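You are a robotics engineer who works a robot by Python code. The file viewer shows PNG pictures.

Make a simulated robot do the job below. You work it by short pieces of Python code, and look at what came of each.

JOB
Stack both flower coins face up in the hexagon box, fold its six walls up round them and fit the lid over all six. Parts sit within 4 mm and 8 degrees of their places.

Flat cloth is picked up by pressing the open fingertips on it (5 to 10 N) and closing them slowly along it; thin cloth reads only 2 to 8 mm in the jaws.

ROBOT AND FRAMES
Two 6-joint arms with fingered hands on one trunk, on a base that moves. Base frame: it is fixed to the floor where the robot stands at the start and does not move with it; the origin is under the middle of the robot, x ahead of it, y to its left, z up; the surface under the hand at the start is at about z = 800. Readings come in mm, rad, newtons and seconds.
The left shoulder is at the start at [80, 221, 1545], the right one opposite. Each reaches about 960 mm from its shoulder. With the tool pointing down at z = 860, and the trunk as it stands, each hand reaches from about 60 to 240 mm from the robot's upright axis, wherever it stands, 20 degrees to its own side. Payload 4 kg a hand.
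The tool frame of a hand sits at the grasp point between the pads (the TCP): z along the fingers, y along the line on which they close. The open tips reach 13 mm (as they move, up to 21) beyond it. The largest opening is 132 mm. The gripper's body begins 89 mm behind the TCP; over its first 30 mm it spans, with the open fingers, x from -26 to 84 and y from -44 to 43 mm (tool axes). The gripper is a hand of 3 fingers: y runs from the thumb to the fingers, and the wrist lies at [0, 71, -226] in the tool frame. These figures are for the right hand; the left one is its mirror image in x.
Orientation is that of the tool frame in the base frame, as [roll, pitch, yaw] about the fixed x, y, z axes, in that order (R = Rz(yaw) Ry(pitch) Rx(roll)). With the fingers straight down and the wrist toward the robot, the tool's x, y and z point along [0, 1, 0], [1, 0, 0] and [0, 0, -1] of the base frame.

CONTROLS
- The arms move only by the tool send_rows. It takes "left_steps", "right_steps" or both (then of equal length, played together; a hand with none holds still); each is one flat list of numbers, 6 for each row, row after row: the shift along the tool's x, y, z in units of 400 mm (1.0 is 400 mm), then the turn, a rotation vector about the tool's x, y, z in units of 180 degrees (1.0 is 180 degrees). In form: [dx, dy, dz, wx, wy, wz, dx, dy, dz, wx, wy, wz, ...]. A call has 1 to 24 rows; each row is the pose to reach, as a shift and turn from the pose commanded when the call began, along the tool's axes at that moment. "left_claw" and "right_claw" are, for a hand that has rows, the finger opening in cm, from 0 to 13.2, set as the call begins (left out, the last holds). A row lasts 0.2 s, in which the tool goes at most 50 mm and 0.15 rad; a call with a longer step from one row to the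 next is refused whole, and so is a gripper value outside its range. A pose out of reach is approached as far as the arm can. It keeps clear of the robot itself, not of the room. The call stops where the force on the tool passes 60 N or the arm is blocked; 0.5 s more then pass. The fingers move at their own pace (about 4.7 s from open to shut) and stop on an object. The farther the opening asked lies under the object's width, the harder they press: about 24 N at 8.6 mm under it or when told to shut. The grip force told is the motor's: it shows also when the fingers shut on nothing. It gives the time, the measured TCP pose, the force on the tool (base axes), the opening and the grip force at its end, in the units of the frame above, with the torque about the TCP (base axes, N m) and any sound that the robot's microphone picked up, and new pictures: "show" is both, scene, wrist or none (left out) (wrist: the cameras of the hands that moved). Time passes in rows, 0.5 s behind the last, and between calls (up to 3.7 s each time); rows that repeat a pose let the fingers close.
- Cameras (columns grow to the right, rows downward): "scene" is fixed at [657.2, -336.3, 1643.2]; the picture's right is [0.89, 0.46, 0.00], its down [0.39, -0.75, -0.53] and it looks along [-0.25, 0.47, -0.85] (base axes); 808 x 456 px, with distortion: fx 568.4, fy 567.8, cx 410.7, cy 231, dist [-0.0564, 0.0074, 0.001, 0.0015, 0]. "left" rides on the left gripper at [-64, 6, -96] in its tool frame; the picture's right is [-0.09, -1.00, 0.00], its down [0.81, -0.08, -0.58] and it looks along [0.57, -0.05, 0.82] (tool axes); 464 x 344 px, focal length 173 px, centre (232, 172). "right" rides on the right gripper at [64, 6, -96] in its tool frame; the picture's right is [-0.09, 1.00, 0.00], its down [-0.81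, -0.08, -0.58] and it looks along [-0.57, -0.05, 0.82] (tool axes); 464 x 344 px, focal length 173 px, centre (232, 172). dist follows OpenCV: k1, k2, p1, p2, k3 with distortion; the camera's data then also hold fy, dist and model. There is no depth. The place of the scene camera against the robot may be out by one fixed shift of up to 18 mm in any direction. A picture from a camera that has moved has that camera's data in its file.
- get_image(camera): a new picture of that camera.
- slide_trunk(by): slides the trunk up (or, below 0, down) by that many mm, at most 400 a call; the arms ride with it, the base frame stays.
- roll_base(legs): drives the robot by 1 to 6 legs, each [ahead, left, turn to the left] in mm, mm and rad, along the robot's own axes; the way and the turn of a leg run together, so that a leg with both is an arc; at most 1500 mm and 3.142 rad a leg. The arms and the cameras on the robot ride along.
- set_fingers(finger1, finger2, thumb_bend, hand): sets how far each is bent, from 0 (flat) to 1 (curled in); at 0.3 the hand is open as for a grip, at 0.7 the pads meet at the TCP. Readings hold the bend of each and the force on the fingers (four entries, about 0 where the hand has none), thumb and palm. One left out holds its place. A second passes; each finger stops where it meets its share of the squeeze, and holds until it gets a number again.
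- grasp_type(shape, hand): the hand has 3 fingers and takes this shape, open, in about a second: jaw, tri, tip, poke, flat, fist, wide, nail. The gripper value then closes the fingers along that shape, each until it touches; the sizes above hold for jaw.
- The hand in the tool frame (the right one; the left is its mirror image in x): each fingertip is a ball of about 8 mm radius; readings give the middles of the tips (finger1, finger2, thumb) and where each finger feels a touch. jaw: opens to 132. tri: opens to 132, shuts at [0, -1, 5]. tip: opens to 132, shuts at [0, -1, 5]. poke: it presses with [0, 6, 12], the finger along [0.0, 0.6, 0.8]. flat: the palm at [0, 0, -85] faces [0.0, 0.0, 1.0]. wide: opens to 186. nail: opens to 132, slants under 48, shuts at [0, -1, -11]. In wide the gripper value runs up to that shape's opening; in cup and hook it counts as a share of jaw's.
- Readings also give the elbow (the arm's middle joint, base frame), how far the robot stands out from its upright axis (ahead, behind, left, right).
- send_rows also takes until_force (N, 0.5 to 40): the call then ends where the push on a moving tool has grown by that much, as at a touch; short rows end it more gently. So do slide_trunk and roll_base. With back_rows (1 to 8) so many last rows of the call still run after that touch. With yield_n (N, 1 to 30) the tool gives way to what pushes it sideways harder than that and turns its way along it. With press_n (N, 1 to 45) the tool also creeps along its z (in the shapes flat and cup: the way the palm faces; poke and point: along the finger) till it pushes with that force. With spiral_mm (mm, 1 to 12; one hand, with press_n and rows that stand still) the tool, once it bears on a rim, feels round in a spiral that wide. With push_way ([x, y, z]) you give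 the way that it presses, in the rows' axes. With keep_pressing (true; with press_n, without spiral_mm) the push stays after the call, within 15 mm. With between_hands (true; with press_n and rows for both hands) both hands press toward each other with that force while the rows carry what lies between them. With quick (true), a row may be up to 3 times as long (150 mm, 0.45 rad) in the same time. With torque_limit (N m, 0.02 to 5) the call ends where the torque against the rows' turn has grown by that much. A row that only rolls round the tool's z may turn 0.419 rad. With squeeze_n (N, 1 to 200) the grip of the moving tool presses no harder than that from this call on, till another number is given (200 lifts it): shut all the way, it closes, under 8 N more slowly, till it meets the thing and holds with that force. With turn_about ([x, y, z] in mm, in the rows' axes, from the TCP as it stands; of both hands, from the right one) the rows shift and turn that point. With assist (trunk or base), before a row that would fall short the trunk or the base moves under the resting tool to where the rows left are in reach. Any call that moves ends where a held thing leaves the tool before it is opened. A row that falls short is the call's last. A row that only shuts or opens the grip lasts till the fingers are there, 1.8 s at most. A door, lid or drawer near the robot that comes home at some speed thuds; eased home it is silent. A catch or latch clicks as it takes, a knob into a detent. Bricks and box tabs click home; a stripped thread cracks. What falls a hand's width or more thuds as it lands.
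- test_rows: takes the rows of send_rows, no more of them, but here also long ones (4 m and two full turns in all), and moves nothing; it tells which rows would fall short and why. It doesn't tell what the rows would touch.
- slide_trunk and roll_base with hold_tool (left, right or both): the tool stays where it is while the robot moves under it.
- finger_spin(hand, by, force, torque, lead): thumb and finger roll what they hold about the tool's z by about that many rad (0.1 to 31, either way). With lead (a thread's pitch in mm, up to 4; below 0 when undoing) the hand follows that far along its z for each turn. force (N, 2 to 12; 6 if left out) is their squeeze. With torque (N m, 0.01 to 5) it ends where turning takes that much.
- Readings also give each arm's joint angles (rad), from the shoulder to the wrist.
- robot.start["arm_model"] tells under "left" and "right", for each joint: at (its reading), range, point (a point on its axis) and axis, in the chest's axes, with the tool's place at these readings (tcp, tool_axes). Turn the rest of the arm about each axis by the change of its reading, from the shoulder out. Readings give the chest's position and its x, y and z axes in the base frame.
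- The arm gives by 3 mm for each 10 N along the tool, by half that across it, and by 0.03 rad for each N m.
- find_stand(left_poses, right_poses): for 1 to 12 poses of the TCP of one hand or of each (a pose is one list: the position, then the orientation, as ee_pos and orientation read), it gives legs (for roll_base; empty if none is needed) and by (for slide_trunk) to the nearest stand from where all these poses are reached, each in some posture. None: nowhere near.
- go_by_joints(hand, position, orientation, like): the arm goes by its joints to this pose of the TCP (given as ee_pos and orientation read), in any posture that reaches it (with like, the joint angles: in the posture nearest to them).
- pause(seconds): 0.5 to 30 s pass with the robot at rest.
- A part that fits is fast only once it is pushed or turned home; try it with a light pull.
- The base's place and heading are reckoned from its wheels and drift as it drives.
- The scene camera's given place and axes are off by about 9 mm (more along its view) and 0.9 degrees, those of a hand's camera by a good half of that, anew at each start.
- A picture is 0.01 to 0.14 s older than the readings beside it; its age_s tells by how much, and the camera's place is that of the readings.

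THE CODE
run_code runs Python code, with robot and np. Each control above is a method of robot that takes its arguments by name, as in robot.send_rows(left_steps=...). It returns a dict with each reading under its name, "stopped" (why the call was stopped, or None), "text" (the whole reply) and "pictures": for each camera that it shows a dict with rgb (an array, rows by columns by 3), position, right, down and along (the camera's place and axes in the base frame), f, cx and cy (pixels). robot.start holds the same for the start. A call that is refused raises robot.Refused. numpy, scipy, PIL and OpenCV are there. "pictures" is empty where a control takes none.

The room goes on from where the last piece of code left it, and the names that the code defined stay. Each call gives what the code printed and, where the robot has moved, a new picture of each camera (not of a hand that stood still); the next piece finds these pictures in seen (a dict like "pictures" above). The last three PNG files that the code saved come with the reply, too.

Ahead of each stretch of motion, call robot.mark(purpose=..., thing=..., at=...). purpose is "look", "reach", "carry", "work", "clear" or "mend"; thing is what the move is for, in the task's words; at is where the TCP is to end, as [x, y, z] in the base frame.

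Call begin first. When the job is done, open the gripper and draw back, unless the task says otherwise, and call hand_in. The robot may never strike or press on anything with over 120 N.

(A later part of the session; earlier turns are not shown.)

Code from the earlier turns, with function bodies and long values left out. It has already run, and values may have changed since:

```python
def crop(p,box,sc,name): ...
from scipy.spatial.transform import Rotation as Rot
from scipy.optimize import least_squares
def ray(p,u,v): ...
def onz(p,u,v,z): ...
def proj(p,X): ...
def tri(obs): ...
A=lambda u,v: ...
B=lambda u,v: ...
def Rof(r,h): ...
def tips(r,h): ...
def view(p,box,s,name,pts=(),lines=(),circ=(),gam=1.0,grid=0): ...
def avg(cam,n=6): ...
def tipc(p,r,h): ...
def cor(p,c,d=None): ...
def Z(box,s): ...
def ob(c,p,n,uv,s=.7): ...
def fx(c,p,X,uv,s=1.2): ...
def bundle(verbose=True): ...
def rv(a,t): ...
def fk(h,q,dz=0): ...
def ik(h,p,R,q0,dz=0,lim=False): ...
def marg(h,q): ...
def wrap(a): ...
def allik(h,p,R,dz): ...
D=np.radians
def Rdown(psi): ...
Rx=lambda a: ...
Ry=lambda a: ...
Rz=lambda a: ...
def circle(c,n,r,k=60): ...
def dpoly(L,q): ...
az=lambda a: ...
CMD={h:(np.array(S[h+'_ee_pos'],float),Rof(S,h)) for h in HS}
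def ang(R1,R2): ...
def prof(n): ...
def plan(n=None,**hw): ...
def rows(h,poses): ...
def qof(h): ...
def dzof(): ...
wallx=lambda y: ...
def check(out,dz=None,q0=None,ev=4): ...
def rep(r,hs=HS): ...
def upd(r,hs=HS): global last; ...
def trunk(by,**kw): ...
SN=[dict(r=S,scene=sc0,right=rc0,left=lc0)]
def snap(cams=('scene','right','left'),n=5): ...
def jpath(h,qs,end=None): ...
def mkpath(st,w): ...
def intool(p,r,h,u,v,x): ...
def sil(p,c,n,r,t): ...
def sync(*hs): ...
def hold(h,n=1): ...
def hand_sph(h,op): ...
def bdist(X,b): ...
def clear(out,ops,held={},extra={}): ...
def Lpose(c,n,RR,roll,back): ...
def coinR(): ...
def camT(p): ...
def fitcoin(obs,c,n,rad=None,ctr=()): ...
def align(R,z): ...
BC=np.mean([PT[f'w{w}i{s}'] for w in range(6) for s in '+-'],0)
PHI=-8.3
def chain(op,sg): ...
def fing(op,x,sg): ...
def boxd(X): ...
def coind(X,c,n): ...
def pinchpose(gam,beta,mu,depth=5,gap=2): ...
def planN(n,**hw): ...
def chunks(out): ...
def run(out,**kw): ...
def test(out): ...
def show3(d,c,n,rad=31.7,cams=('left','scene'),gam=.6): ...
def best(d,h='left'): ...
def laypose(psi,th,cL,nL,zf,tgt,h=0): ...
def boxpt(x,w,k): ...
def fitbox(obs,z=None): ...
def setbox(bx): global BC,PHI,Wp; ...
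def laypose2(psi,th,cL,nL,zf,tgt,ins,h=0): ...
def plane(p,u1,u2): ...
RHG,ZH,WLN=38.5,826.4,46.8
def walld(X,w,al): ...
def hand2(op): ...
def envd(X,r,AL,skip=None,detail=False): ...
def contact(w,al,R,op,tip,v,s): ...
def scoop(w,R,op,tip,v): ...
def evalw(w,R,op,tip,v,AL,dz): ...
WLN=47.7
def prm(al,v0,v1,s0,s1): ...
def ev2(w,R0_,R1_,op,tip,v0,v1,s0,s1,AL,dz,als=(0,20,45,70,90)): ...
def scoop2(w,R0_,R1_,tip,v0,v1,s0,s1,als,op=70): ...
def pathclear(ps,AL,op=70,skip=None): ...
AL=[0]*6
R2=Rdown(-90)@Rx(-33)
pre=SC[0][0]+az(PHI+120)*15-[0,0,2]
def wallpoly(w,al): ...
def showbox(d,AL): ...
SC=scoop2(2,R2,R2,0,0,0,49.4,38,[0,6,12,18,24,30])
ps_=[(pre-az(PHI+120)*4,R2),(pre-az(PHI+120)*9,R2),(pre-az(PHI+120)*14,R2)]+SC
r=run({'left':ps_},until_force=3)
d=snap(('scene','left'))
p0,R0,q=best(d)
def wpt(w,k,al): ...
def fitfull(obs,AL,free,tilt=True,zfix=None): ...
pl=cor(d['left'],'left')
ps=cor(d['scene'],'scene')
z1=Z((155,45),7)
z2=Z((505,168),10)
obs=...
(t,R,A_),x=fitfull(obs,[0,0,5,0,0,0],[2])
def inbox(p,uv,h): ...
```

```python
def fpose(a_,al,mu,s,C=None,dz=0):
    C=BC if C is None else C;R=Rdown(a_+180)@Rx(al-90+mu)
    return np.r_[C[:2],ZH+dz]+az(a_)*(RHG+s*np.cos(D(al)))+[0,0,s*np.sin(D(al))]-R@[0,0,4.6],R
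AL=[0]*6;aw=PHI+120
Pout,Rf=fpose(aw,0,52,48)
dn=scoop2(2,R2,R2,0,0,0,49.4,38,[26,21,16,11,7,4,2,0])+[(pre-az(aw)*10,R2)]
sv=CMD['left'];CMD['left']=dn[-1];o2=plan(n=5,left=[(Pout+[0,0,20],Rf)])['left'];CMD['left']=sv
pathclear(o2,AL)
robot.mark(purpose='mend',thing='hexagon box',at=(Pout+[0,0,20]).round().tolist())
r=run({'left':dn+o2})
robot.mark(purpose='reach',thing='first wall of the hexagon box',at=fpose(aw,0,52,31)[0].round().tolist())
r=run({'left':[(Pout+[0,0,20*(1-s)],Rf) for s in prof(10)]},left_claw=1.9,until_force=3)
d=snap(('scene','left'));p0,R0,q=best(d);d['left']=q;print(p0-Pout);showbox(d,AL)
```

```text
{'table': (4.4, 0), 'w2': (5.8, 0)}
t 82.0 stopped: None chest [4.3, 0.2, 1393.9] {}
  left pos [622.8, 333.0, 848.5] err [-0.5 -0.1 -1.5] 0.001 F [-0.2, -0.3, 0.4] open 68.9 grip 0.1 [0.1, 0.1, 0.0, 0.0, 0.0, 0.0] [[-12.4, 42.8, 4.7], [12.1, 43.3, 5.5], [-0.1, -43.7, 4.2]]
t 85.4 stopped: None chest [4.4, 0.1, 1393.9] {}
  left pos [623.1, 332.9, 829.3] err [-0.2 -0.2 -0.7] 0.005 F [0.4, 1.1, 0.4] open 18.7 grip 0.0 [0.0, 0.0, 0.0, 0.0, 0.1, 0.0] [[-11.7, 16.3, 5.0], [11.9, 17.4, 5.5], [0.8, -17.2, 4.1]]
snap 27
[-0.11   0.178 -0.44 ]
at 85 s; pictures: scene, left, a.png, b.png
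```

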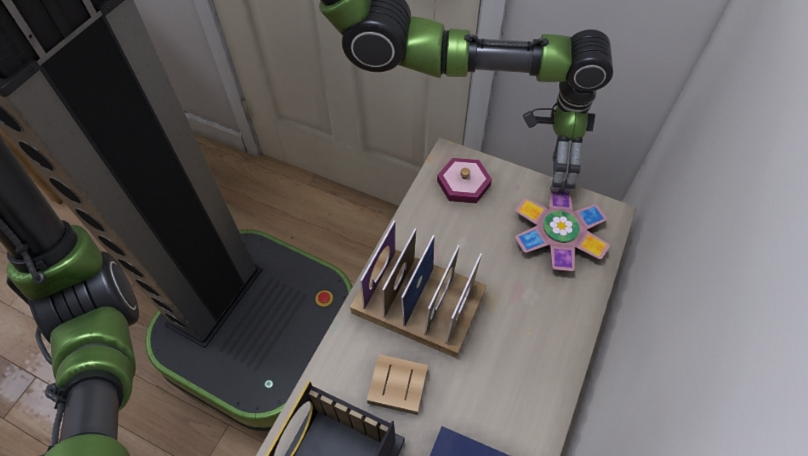

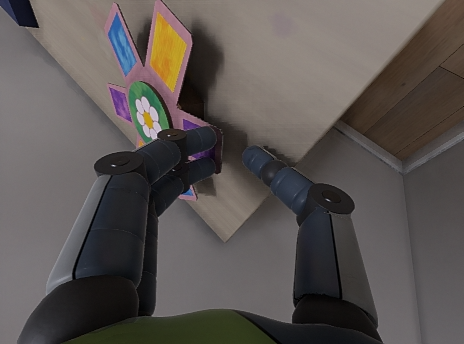

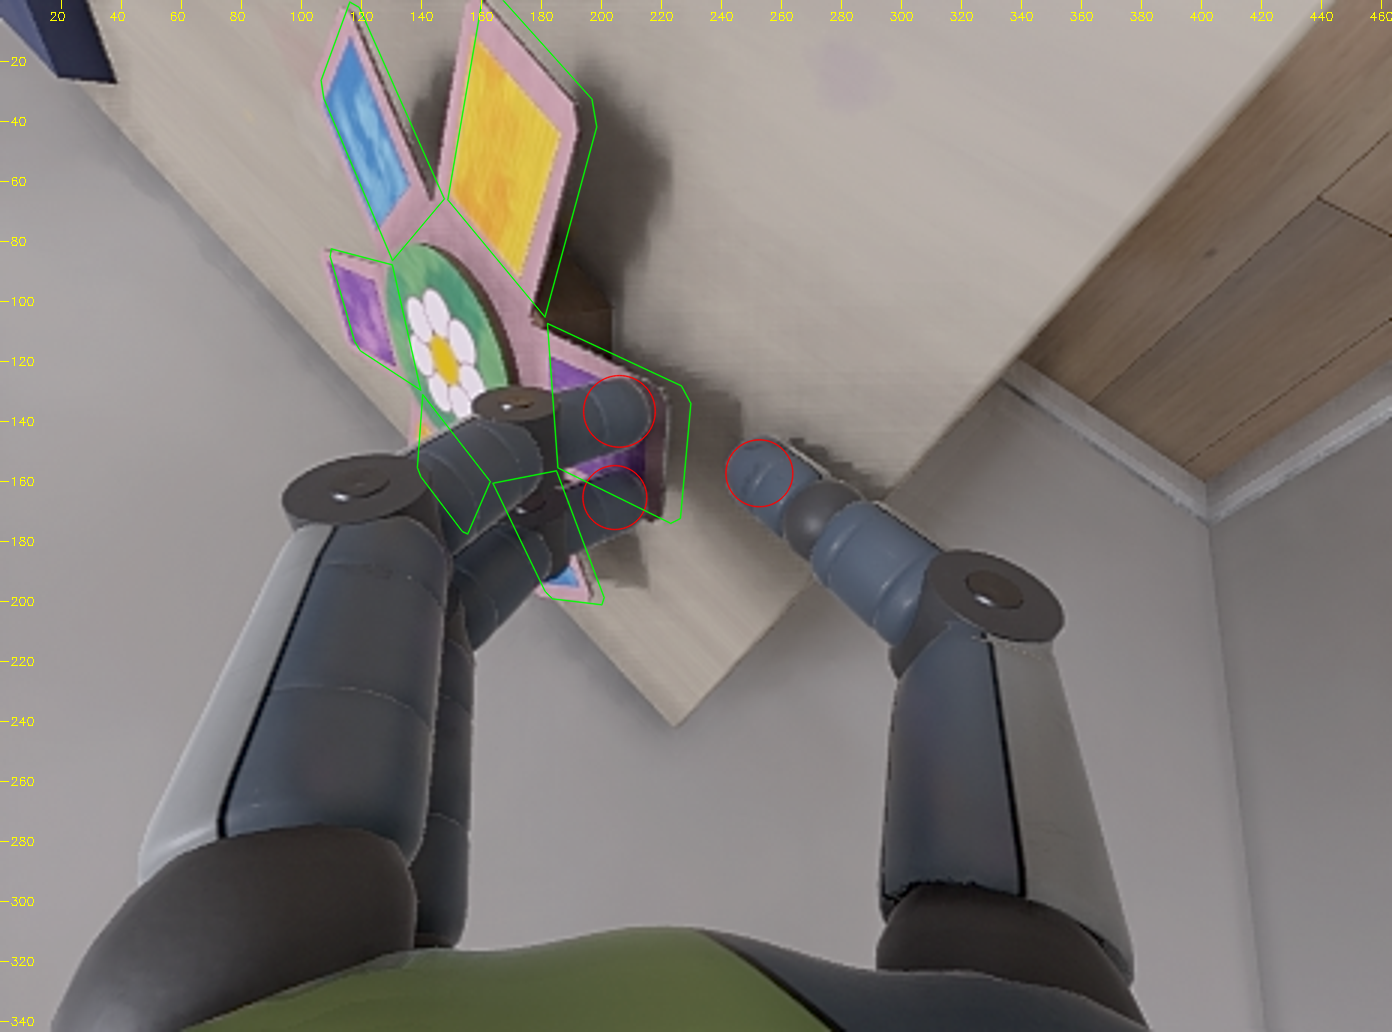

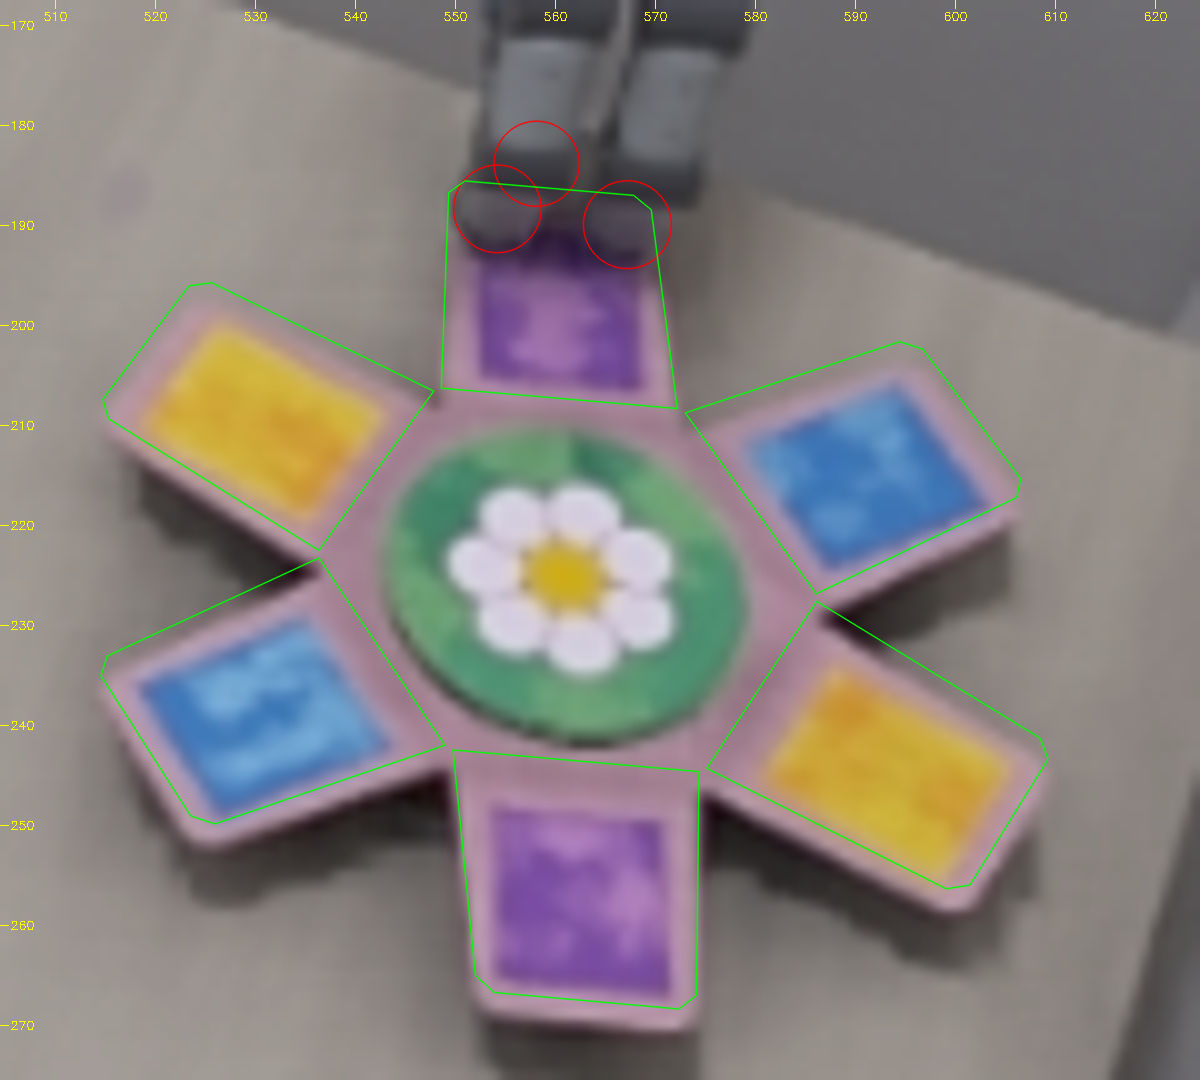

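```python
from scipy.ndimage import map_coordinates
from scipy.optimize import minimize
def colmaps(rgb):
    f=rgb.astype(float)+4;s=f.sum(2);r_,g_,b_=[f[...,i]/s for i in range(3)]
    return [np.clip((g_-b_+.02)/.2,0,1),np.clip((b_-r_+.06)/.25,0,1),np.clip((b_-g_-.04)/.14,0,1)]
def autobox(p,ws,x0=None,AL_=None):
    M=colmaps(p['rgb']);t=np.linspace(.08,.92,14);Sx=[]
    for w in ws:
        al=AL_[w] if AL_ else 0;c=[wpt(w,k,al) for k in('i-','i+','o+','o-')];m=np.mean(c,0);I=[];O=[]
        for a_,b_ in zip(c,c[1:]+c[:1]):
            n=(a_+b_)/2-m;n/=np.linalg.norm(n);E=a_+np.outer(t,b_-a_);I+=[E-1.5*n];O+=[E+1.5*n]
        Sx.append((w,np.vstack(I),np.vstack(O)))
    def f(x):
        R=Rz(x[2]);c=np.r_[x[:2],827.5];tot=0
        for w,I,O in Sx:
            g=lambda X:map_coordinates(M[w%3],proj(p,c+X@R.T)[:,::-1].T,order=1);tot+=(g(O)-g(I)).mean()
        return tot/len(Sx)
    x0=np.r_[BC[:2],PHI] if x0 is None else np.array(x0)
    G=[x0+[i,j,k] for i in range(-12,13,3) for j in range(-12,13,3) for k in(-6,-3,0,3,6)];x=min(G,key=f)
    s=minimize(f,x,method='Nelder-Mead',options=dict(initial_simplex=[x]+[x+e for e in np.eye(3)],xatol=.02));print('box',s.x.round(1),'score %.2f'%-s.fun);return np.array([s.x[0],s.x[1],827.5,s.x[2]])
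def coinoff(p):
    f=p['rgb'].astype(float)+4;m=np.clip(((f[...,1]-f[...,2])/f.sum(2)-.12)/.1,0,1);u,v=proj(p,np.r_[BC[:2],832.5])[0];yy,xx=np.mgrid[:m.shape[0],:m.shape[1]]
    rad=13*p['f']/((BC-p['position'])@p['along']);m=m*(np.hypot(xx-u,yy-v)<rad)
    if m.sum()<5:return None
    X=onz(p,(m*xx).sum()/m.sum(),(m*yy).sum()/m.sum(),832.5)-BC;print('coin offset',X[:2].round(1),'in box',(Rz(PHI).T@X)[:2].round(1),'area',m.sum().round());return X
print('check',autobox(cor(SN[19]['scene'],'scene'),range(6)));coinoff(cor(SN[25]['scene'],'scene'))
ps=cor(d['scene'],'scene');setbox(autobox(ps,[0,1,3,4,5]));coinoff(ps)
CMD['left']=((p0+CMD['left'][0])/2,R0);aw=PHI+120
Pin=fpose(aw,0,52,31);o=plan(n=5,left=[Pin]);pathclear(o['left'],AL,18)
r=run(o,until_force=3)
robot.mark(purpose='work',thing='first wall of the hexagon box',at=fpose(aw,90,10,28)[0].round().tolist())
r=run(hold('left',3),left_claw=0,squeeze_n=4);print(r.get('left_touch'))
d=snap(('scene','left'));p0,R0,q=best(d);d['left']=q;showbox(d,AL)
```

```text
box [655.5 249.6  -9. ] score 0.61
check [655.471 249.561 827.5    -8.989]
coin offset [-1.9 -0.4] in box [-1.8 -0.7] area 34.0
box [657.2 245.   -9.1] score 0.60
coin offset [-1.9 -0.2] in box [-1.8 -0.5] area 35.0
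{'table': (5.6, 0), 'w2': (0.7, 0), 'base': (13.3, 4)}
t 86.9 stopped: None chest [4.5, -0.1, 1393.9] {}
  left pos [630.2, 311.7, 829.8] err [-1.2 -0.9 -0.2] 0.007 F [-0.3, -0.8, 0.0] open 18.7 grip 0.0 [0.1, 0.0, 0.1, 0.0, 0.0, 0.1] [[-11.7, 16.3, 5.0], [11.9, 17.4, 5.5], [0.8, -17.2, 4.1]]
t 88.0 stopped: None chest [4.0, -0.2, 1393.9] {}
  left pos [631.5, 312.7, 830.2] err [0.1 0.1 0.2] 0.007 F [-0.8, 0.7, 3.0] open 13.9 grip 4.0 [2.5, 2.5, 0.0, 0.1, 1.8, 0.0] [[-12.3, 15.1, 4.6], [12.0, 14.9, 4.1], [0.5, -13.6, 3.4]]
[[-13.9, 13.4, 14.5], [9.5, 13.7, 13.3], [0.0, -11.2, -7.4]]
snap 28
at 88 s; pictures: scene, left, a.png, b.png
```

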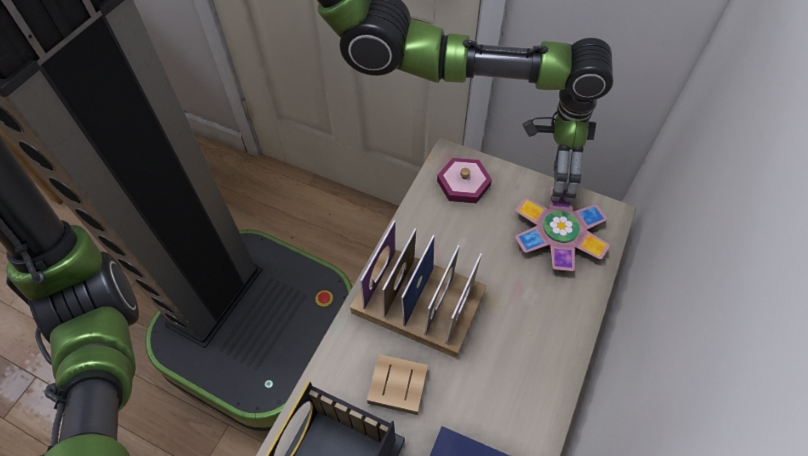

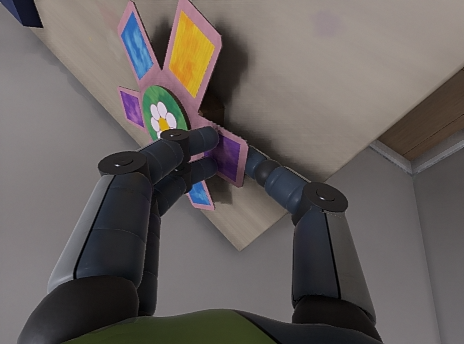

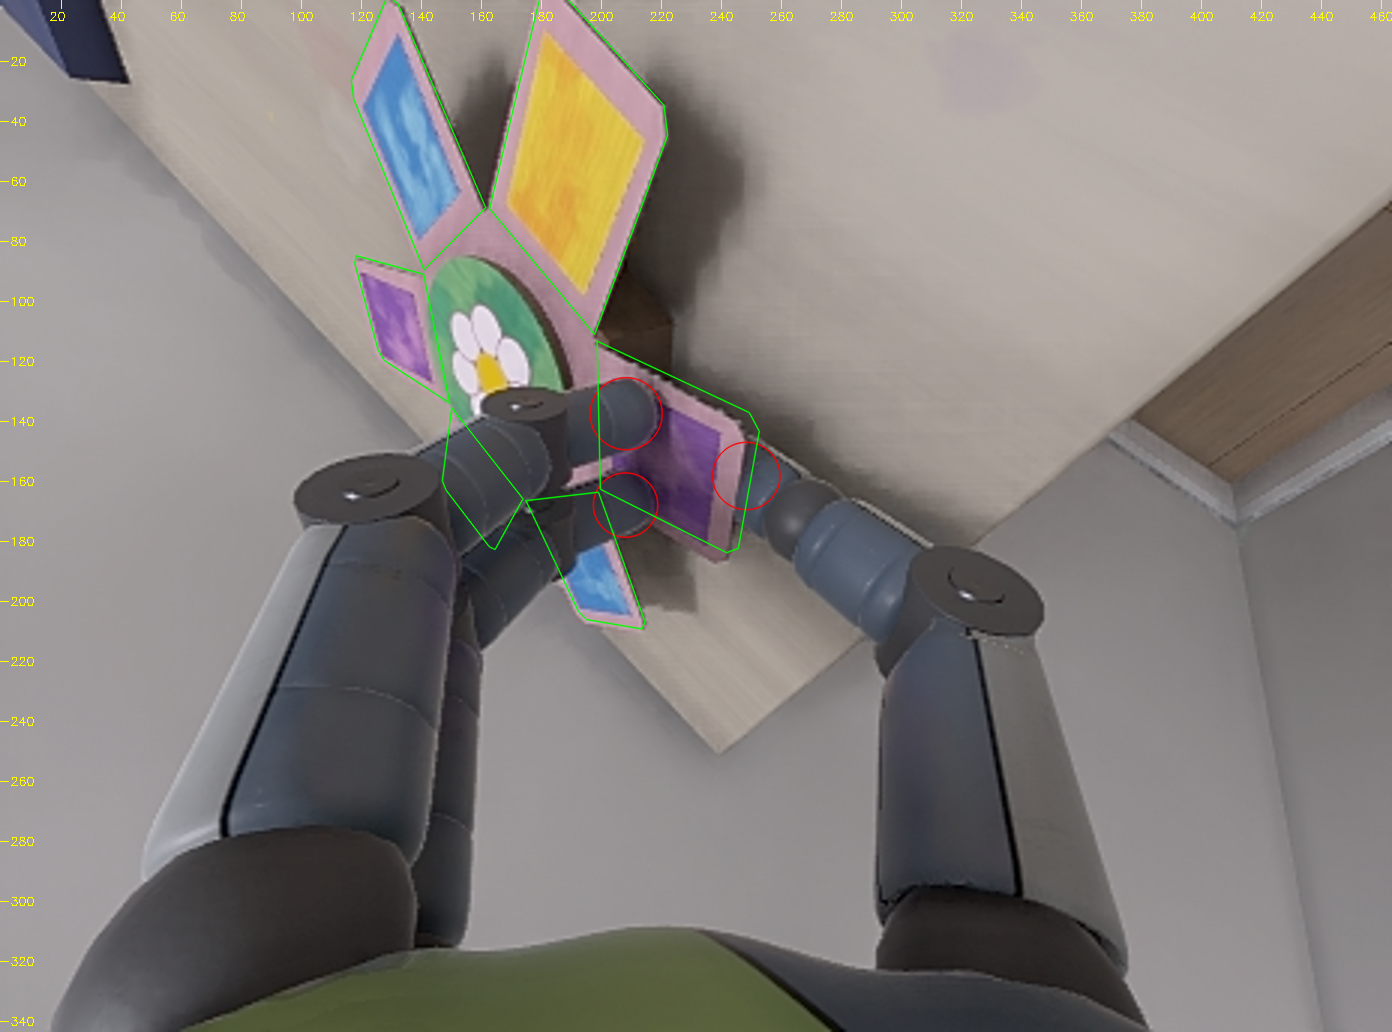

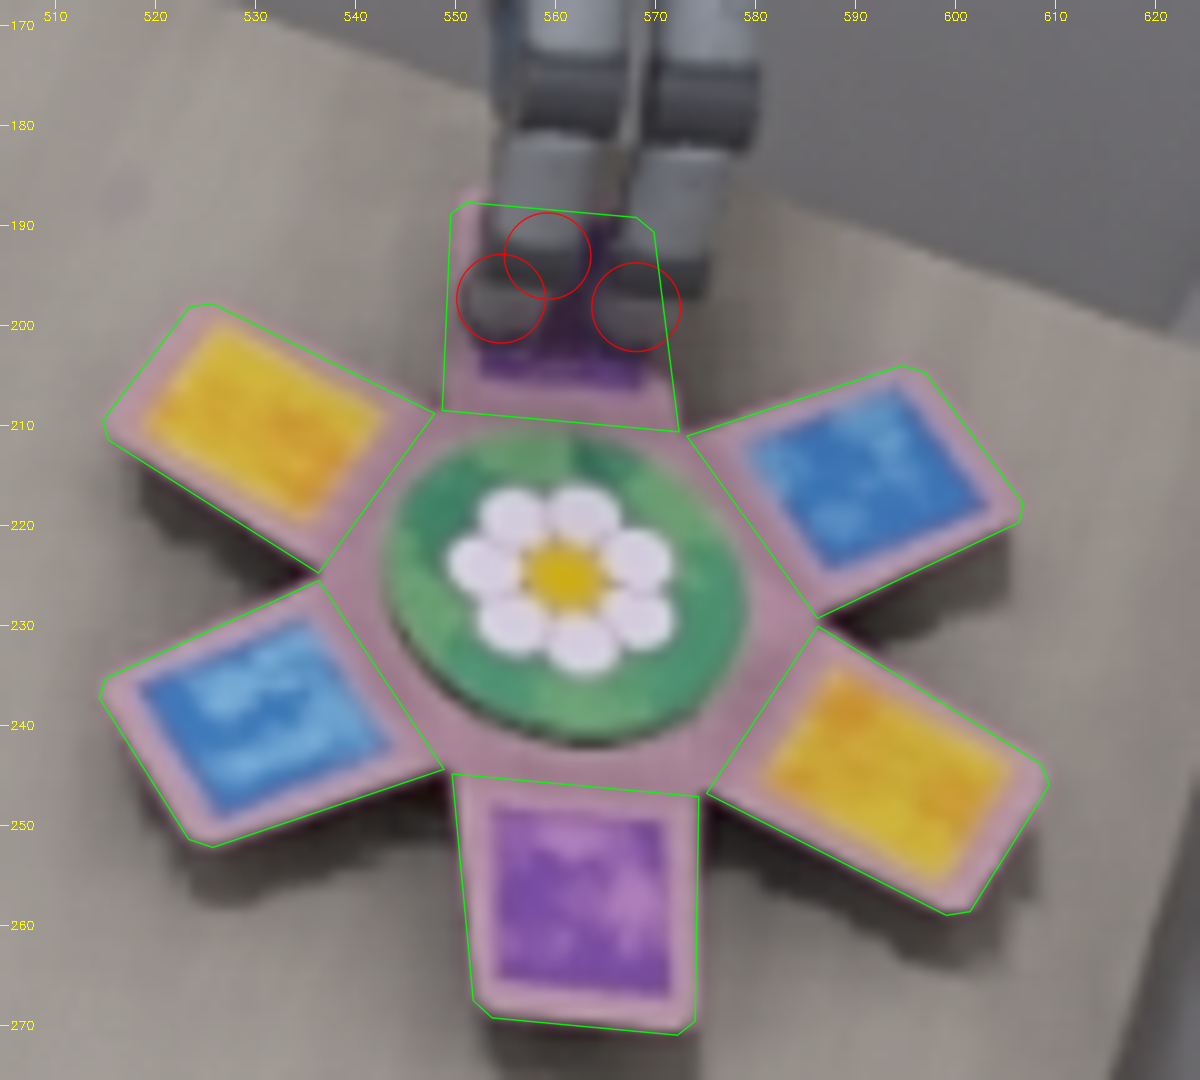

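```python
def foldposes(als,a_=None,turn=lambda al:0):
    a_=aw if a_ is None else a_
    return [fpose(a_+turn(al),al,np.interp(al,[0,45,70,120],[52,17,9,9]),np.interp(al,[0,45,70],[31,27.5,27])) for al in als]
r=run({'left':foldposes(45*prof(13))});print(r.get('left_touch'))
d=snap(('scene','left'));p0,R0,q=best(d);d['left']=q;ps=cor(d['scene'],'scene');autobox(ps,[0,1,3,4,5]);AL[2]=45;showbox(d,AL)
```

```text
t 91.4 stopped: None chest [4.5, -0.2, 1393.9] {}
  left pos [636.0, 300.9, 848.5] err [ 0.2 -0.3 -1.4] 0.005 F [0.4, -0.6, 0.4] open 6.8 grip 3.8 [0.6, 1.0, 0.1, 0.1, 1.6, 0.0] [[-12.3, 11.0, 5.2], [11.8, 10.5, 4.5], [0.7, -9.0, 2.3]]
[[-12.6, 4.6, 8.4], [11.3, 4.3, 8.2], [0.0, -3.1, -1.3]]
snap 29
box [658.5 239.2  -8.5] score 0.43
at 91 s; pictures: scene, left, a.png, b.png
```

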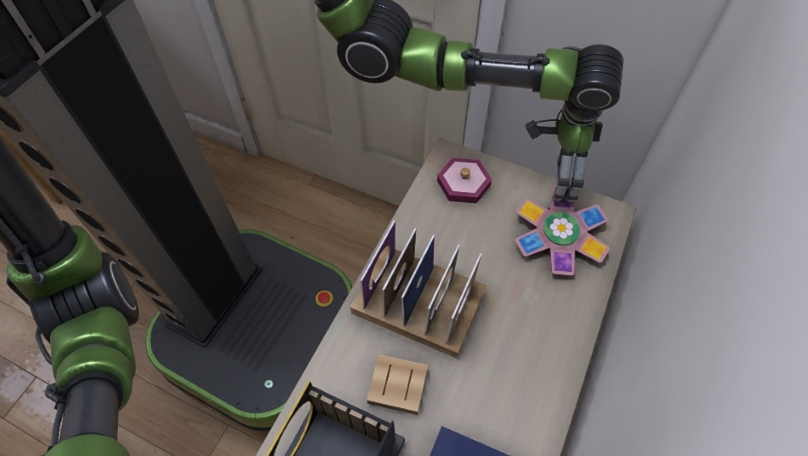

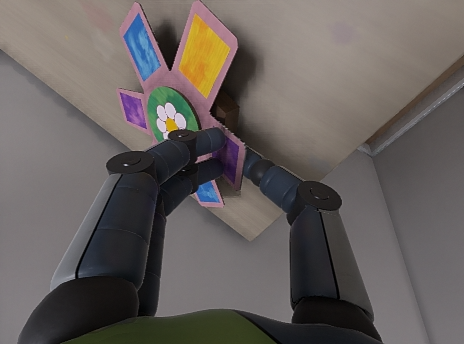

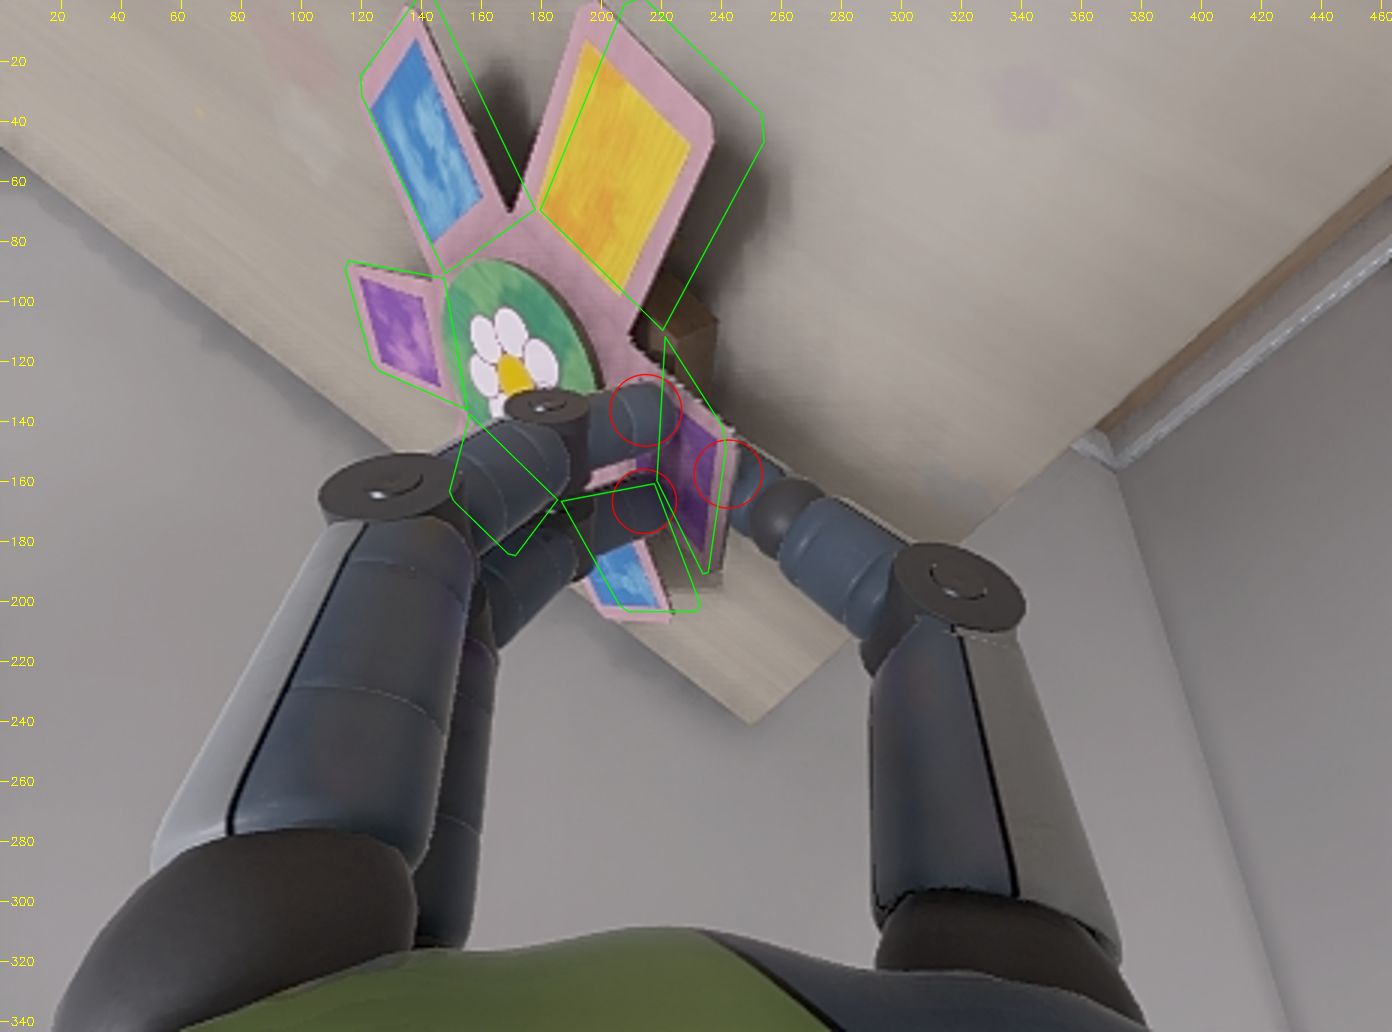

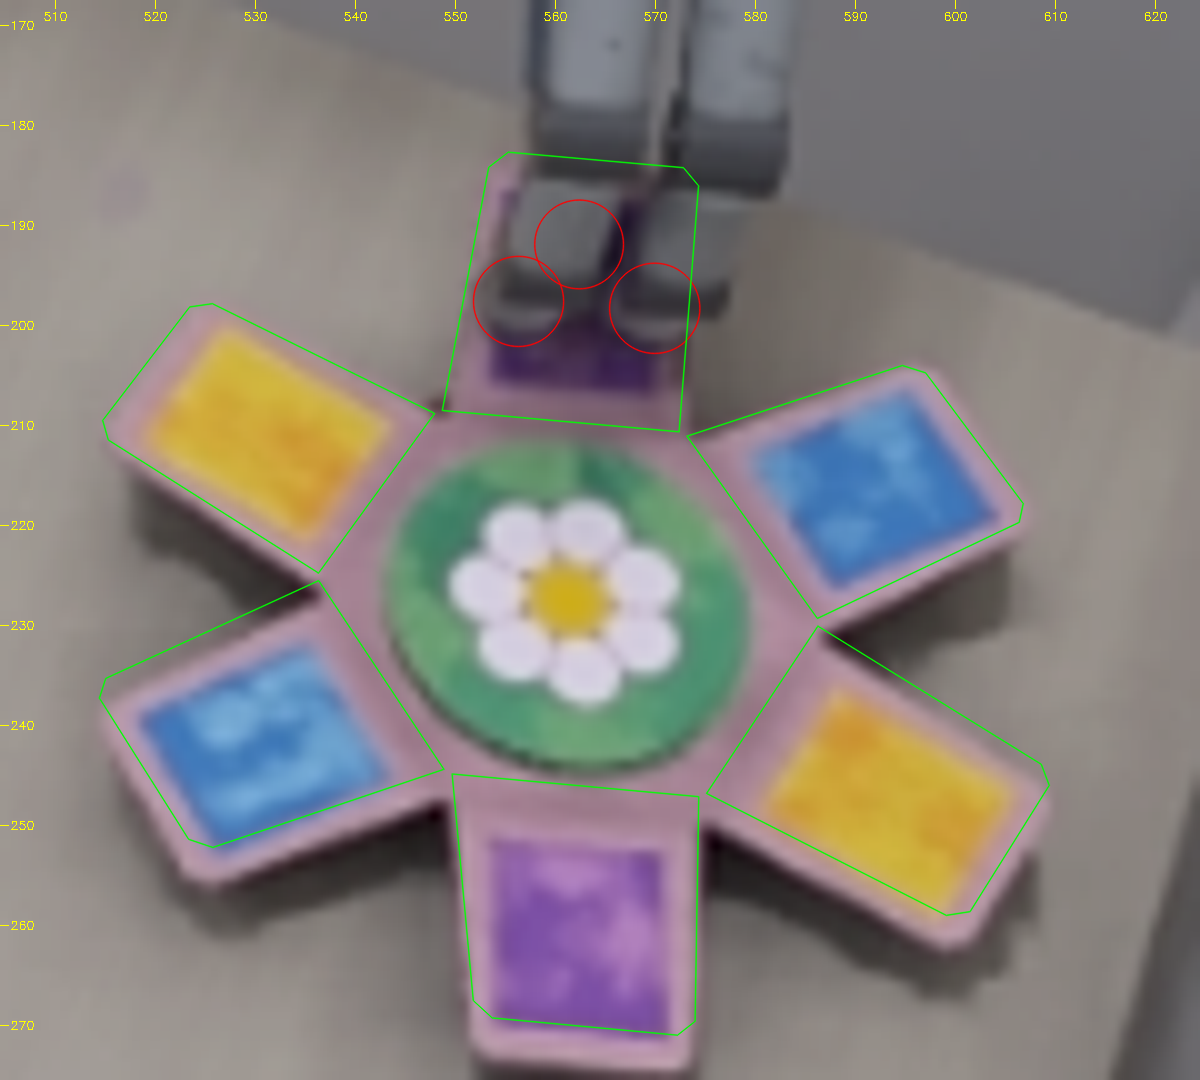

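```python
r=run({'left':foldposes([45,45,46,48,50,53,56,59,62,65,68,70])},left_claw=0,squeeze_n=7.9);print(r.get('left_touch'))
d=snap(('scene','left'));p0,R0,q=best(d);d['left']=q;ps=cor(d['scene'],'scene');autobox(ps,[0,1,3,4,5]);AL[2]=70;showbox(d,AL)
```

```text
t 94.8 stopped: None chest [4.4, -0.5, 1393.9] {}
  left pos [639.4, 291.3, 854.9] err [-0.5  0.9 -1.4] 0.005 F [-0.5, 0.3, 1.2] open 5.4 grip 8.2 [2.1, 2.2, 0.1, 0.0, 4.2, 0.1] [[-11.5, 9.2, 4.9], [12.3, 7.8, 3.8], [-0.4, -6.7, 1.7]]
[[-12.4, 1.9, 5.0], [10.3, 1.9, 5.1], [0.3, 0.4, 1.3]]
snap 30
box [657.2 244.7  -8.6] score 0.61
at 95 s; pictures: scene, left, a.png, b.png
```

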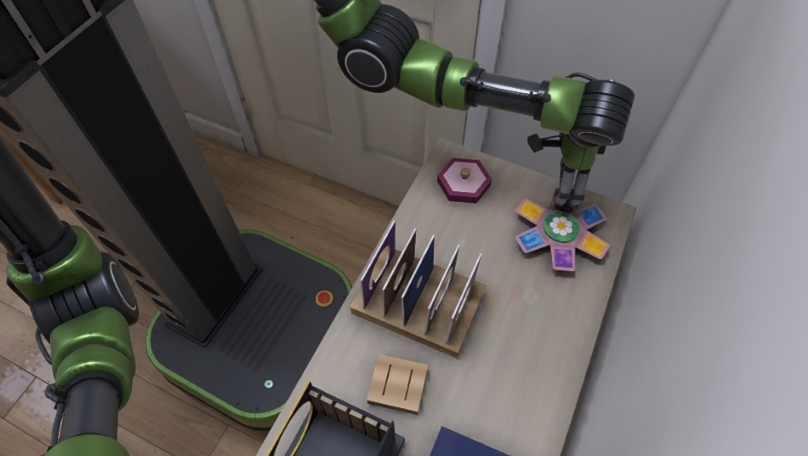

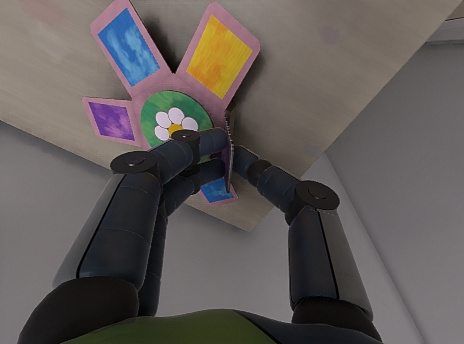

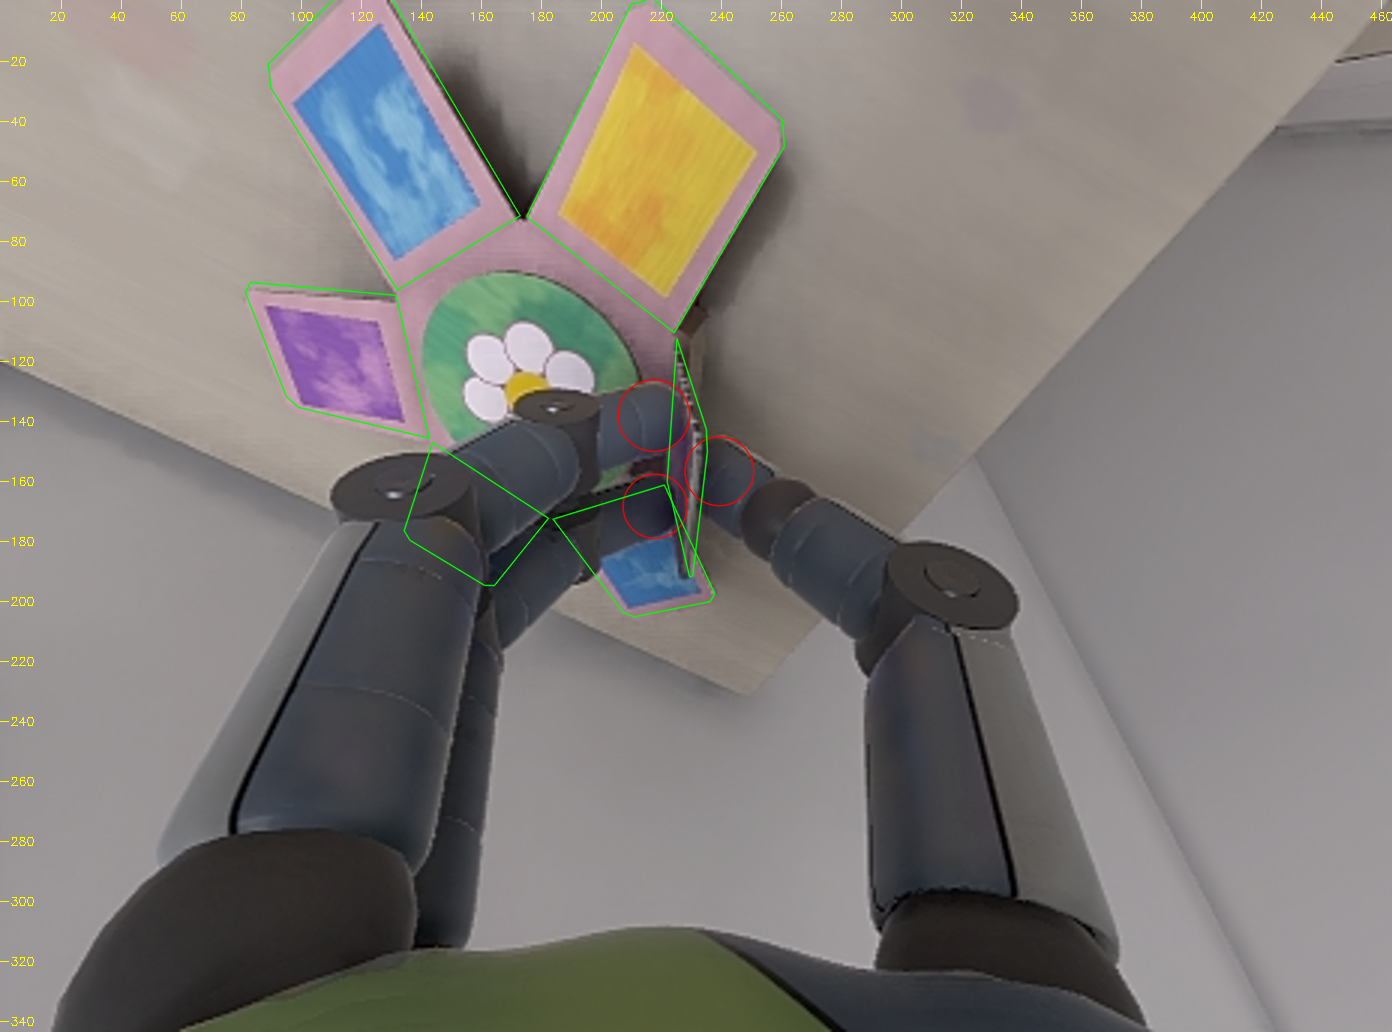

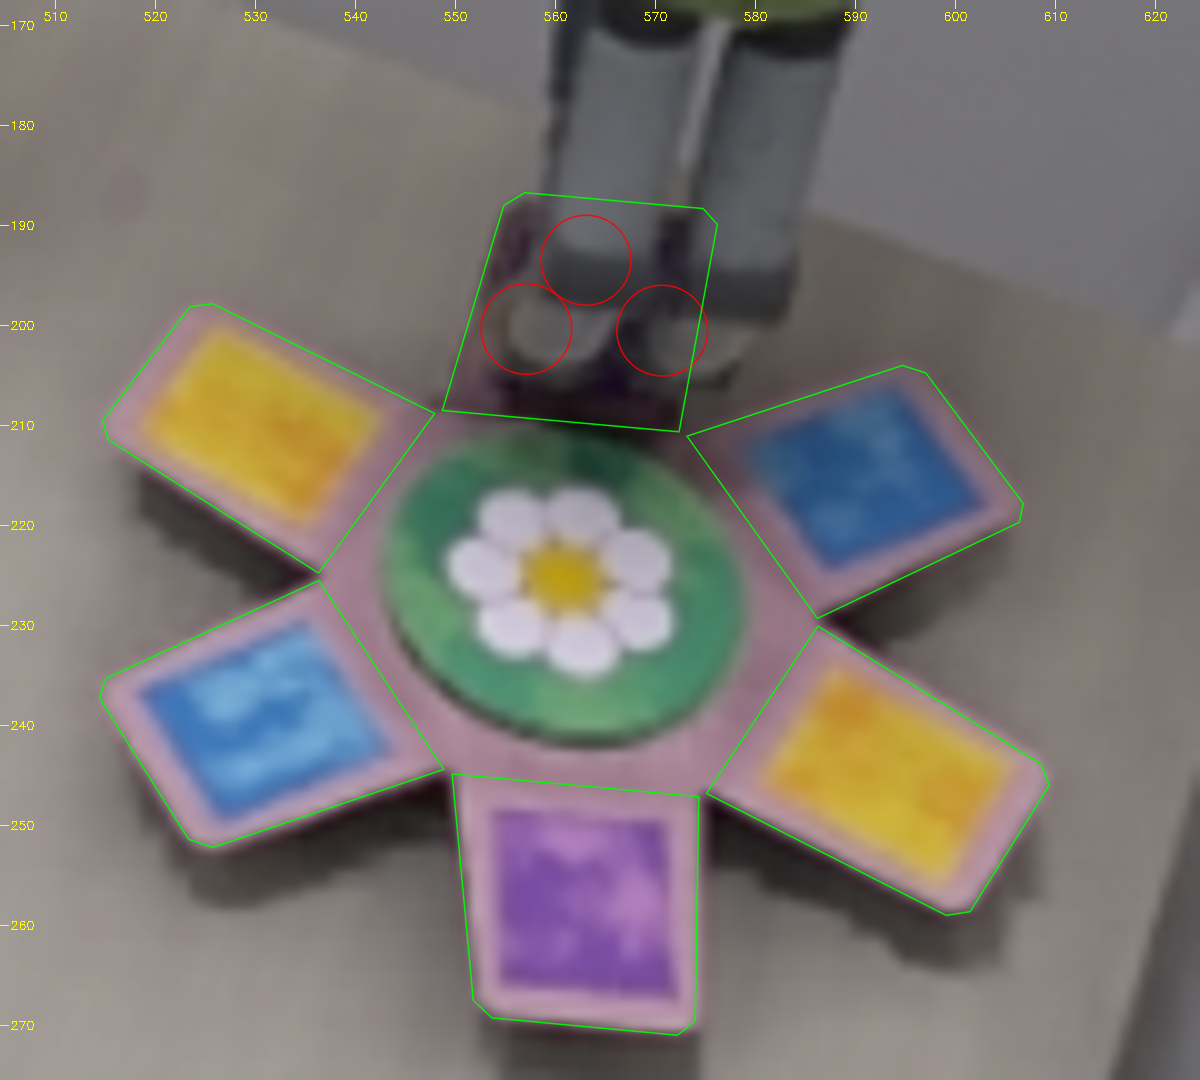

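```python
def finish(al0,al1,n,turn,C1,a_=None,nf=7):
    a_=aw if a_ is None else a_;tt=prof(n);out=[]
    for i in range(n):
        al=al0+(al1-al0)*min(1,(i+1)/nf);out.append(fpose(a_+turn*tt[i],al,9,27,BC+(np.r_[C1[:2],827]-BC)*tt[i]))
    return out
CT=np.array([650,248.]);ps_=finish(70,90,13,-60,CT);check({'left':ps_},ev=3);clear({'left':ps_},dict(left=0,right=18));test({'left':ps_})
robot.mark(purpose='work',thing='first wall of the hexagon box',at=ps_[-1][0].round().tolist())
r=run({'left':ps_});print(r.get('left_touch'))
d=snap(('scene','left'));p0,R0,q=best(d);d['left']=q;ps=cor(d['scene'],'scene');setbox(autobox(ps,[0,1,3,4,5],[*CT,PHI-60]));coinoff(ps);AL[2]=90;showbox(d,AL)
```

```text
left 0 [641. 289. 857.] [ 0.06  0.56  1.11 -0.55 -1.8  -1.37] 
left 3 [651. 288. 858.] [-0.01  0.57  1.06 -0.71 -1.69 -1.53] 
left 6 [661. 284. 858.] [-0.07  0.51  1.12 -0.85 -1.51 -1.71] 
left 9 [670. 280. 858.] [-0.06  0.44  1.24 -0.77 -1.3  -1.97] 
left 12 [674. 277. 858.] [-0.05  0.41  1.29 -0.71 -1.2  -2.11] 
left rows 13 min margin 0.20 wall 40
{'l wall': (46, 5)}
every row is in reach
left fingertips at the last pose, as now bent (base frame): [[660.0, 279.0, 850.0], [679.0, 264.0, 851.0], [679.0, 283.0, 856.0]]
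t 97.8 stopped: None chest [3.9, 0.3, 1393.2] {}
  left pos [673.0, 277.0, 856.7] err [-0.8 -0.3 -1.2] 0.003 F [0.5, 0.4, 1.4] open 3.1 grip 8.2 [3.4, 2.1, 0.0, 0.1, 5.5, 0.0] [[-11.5, 9.2, 4.9], [13.4, 6.7, 4.0], [-0.1, -6.6, 2.6]]
[[-11.8, 3.2, 5.1], [10.4, 0.8, 4.6], [0.9, -0.5, 2.1]]
snap 31
box [653.4 247.7 -64.2] score 0.56
coin offset [0.4 1. ] in box [-0.7  0.8] area 36.0
at 98 s; pictures: scene, left, a.png, b.png
```

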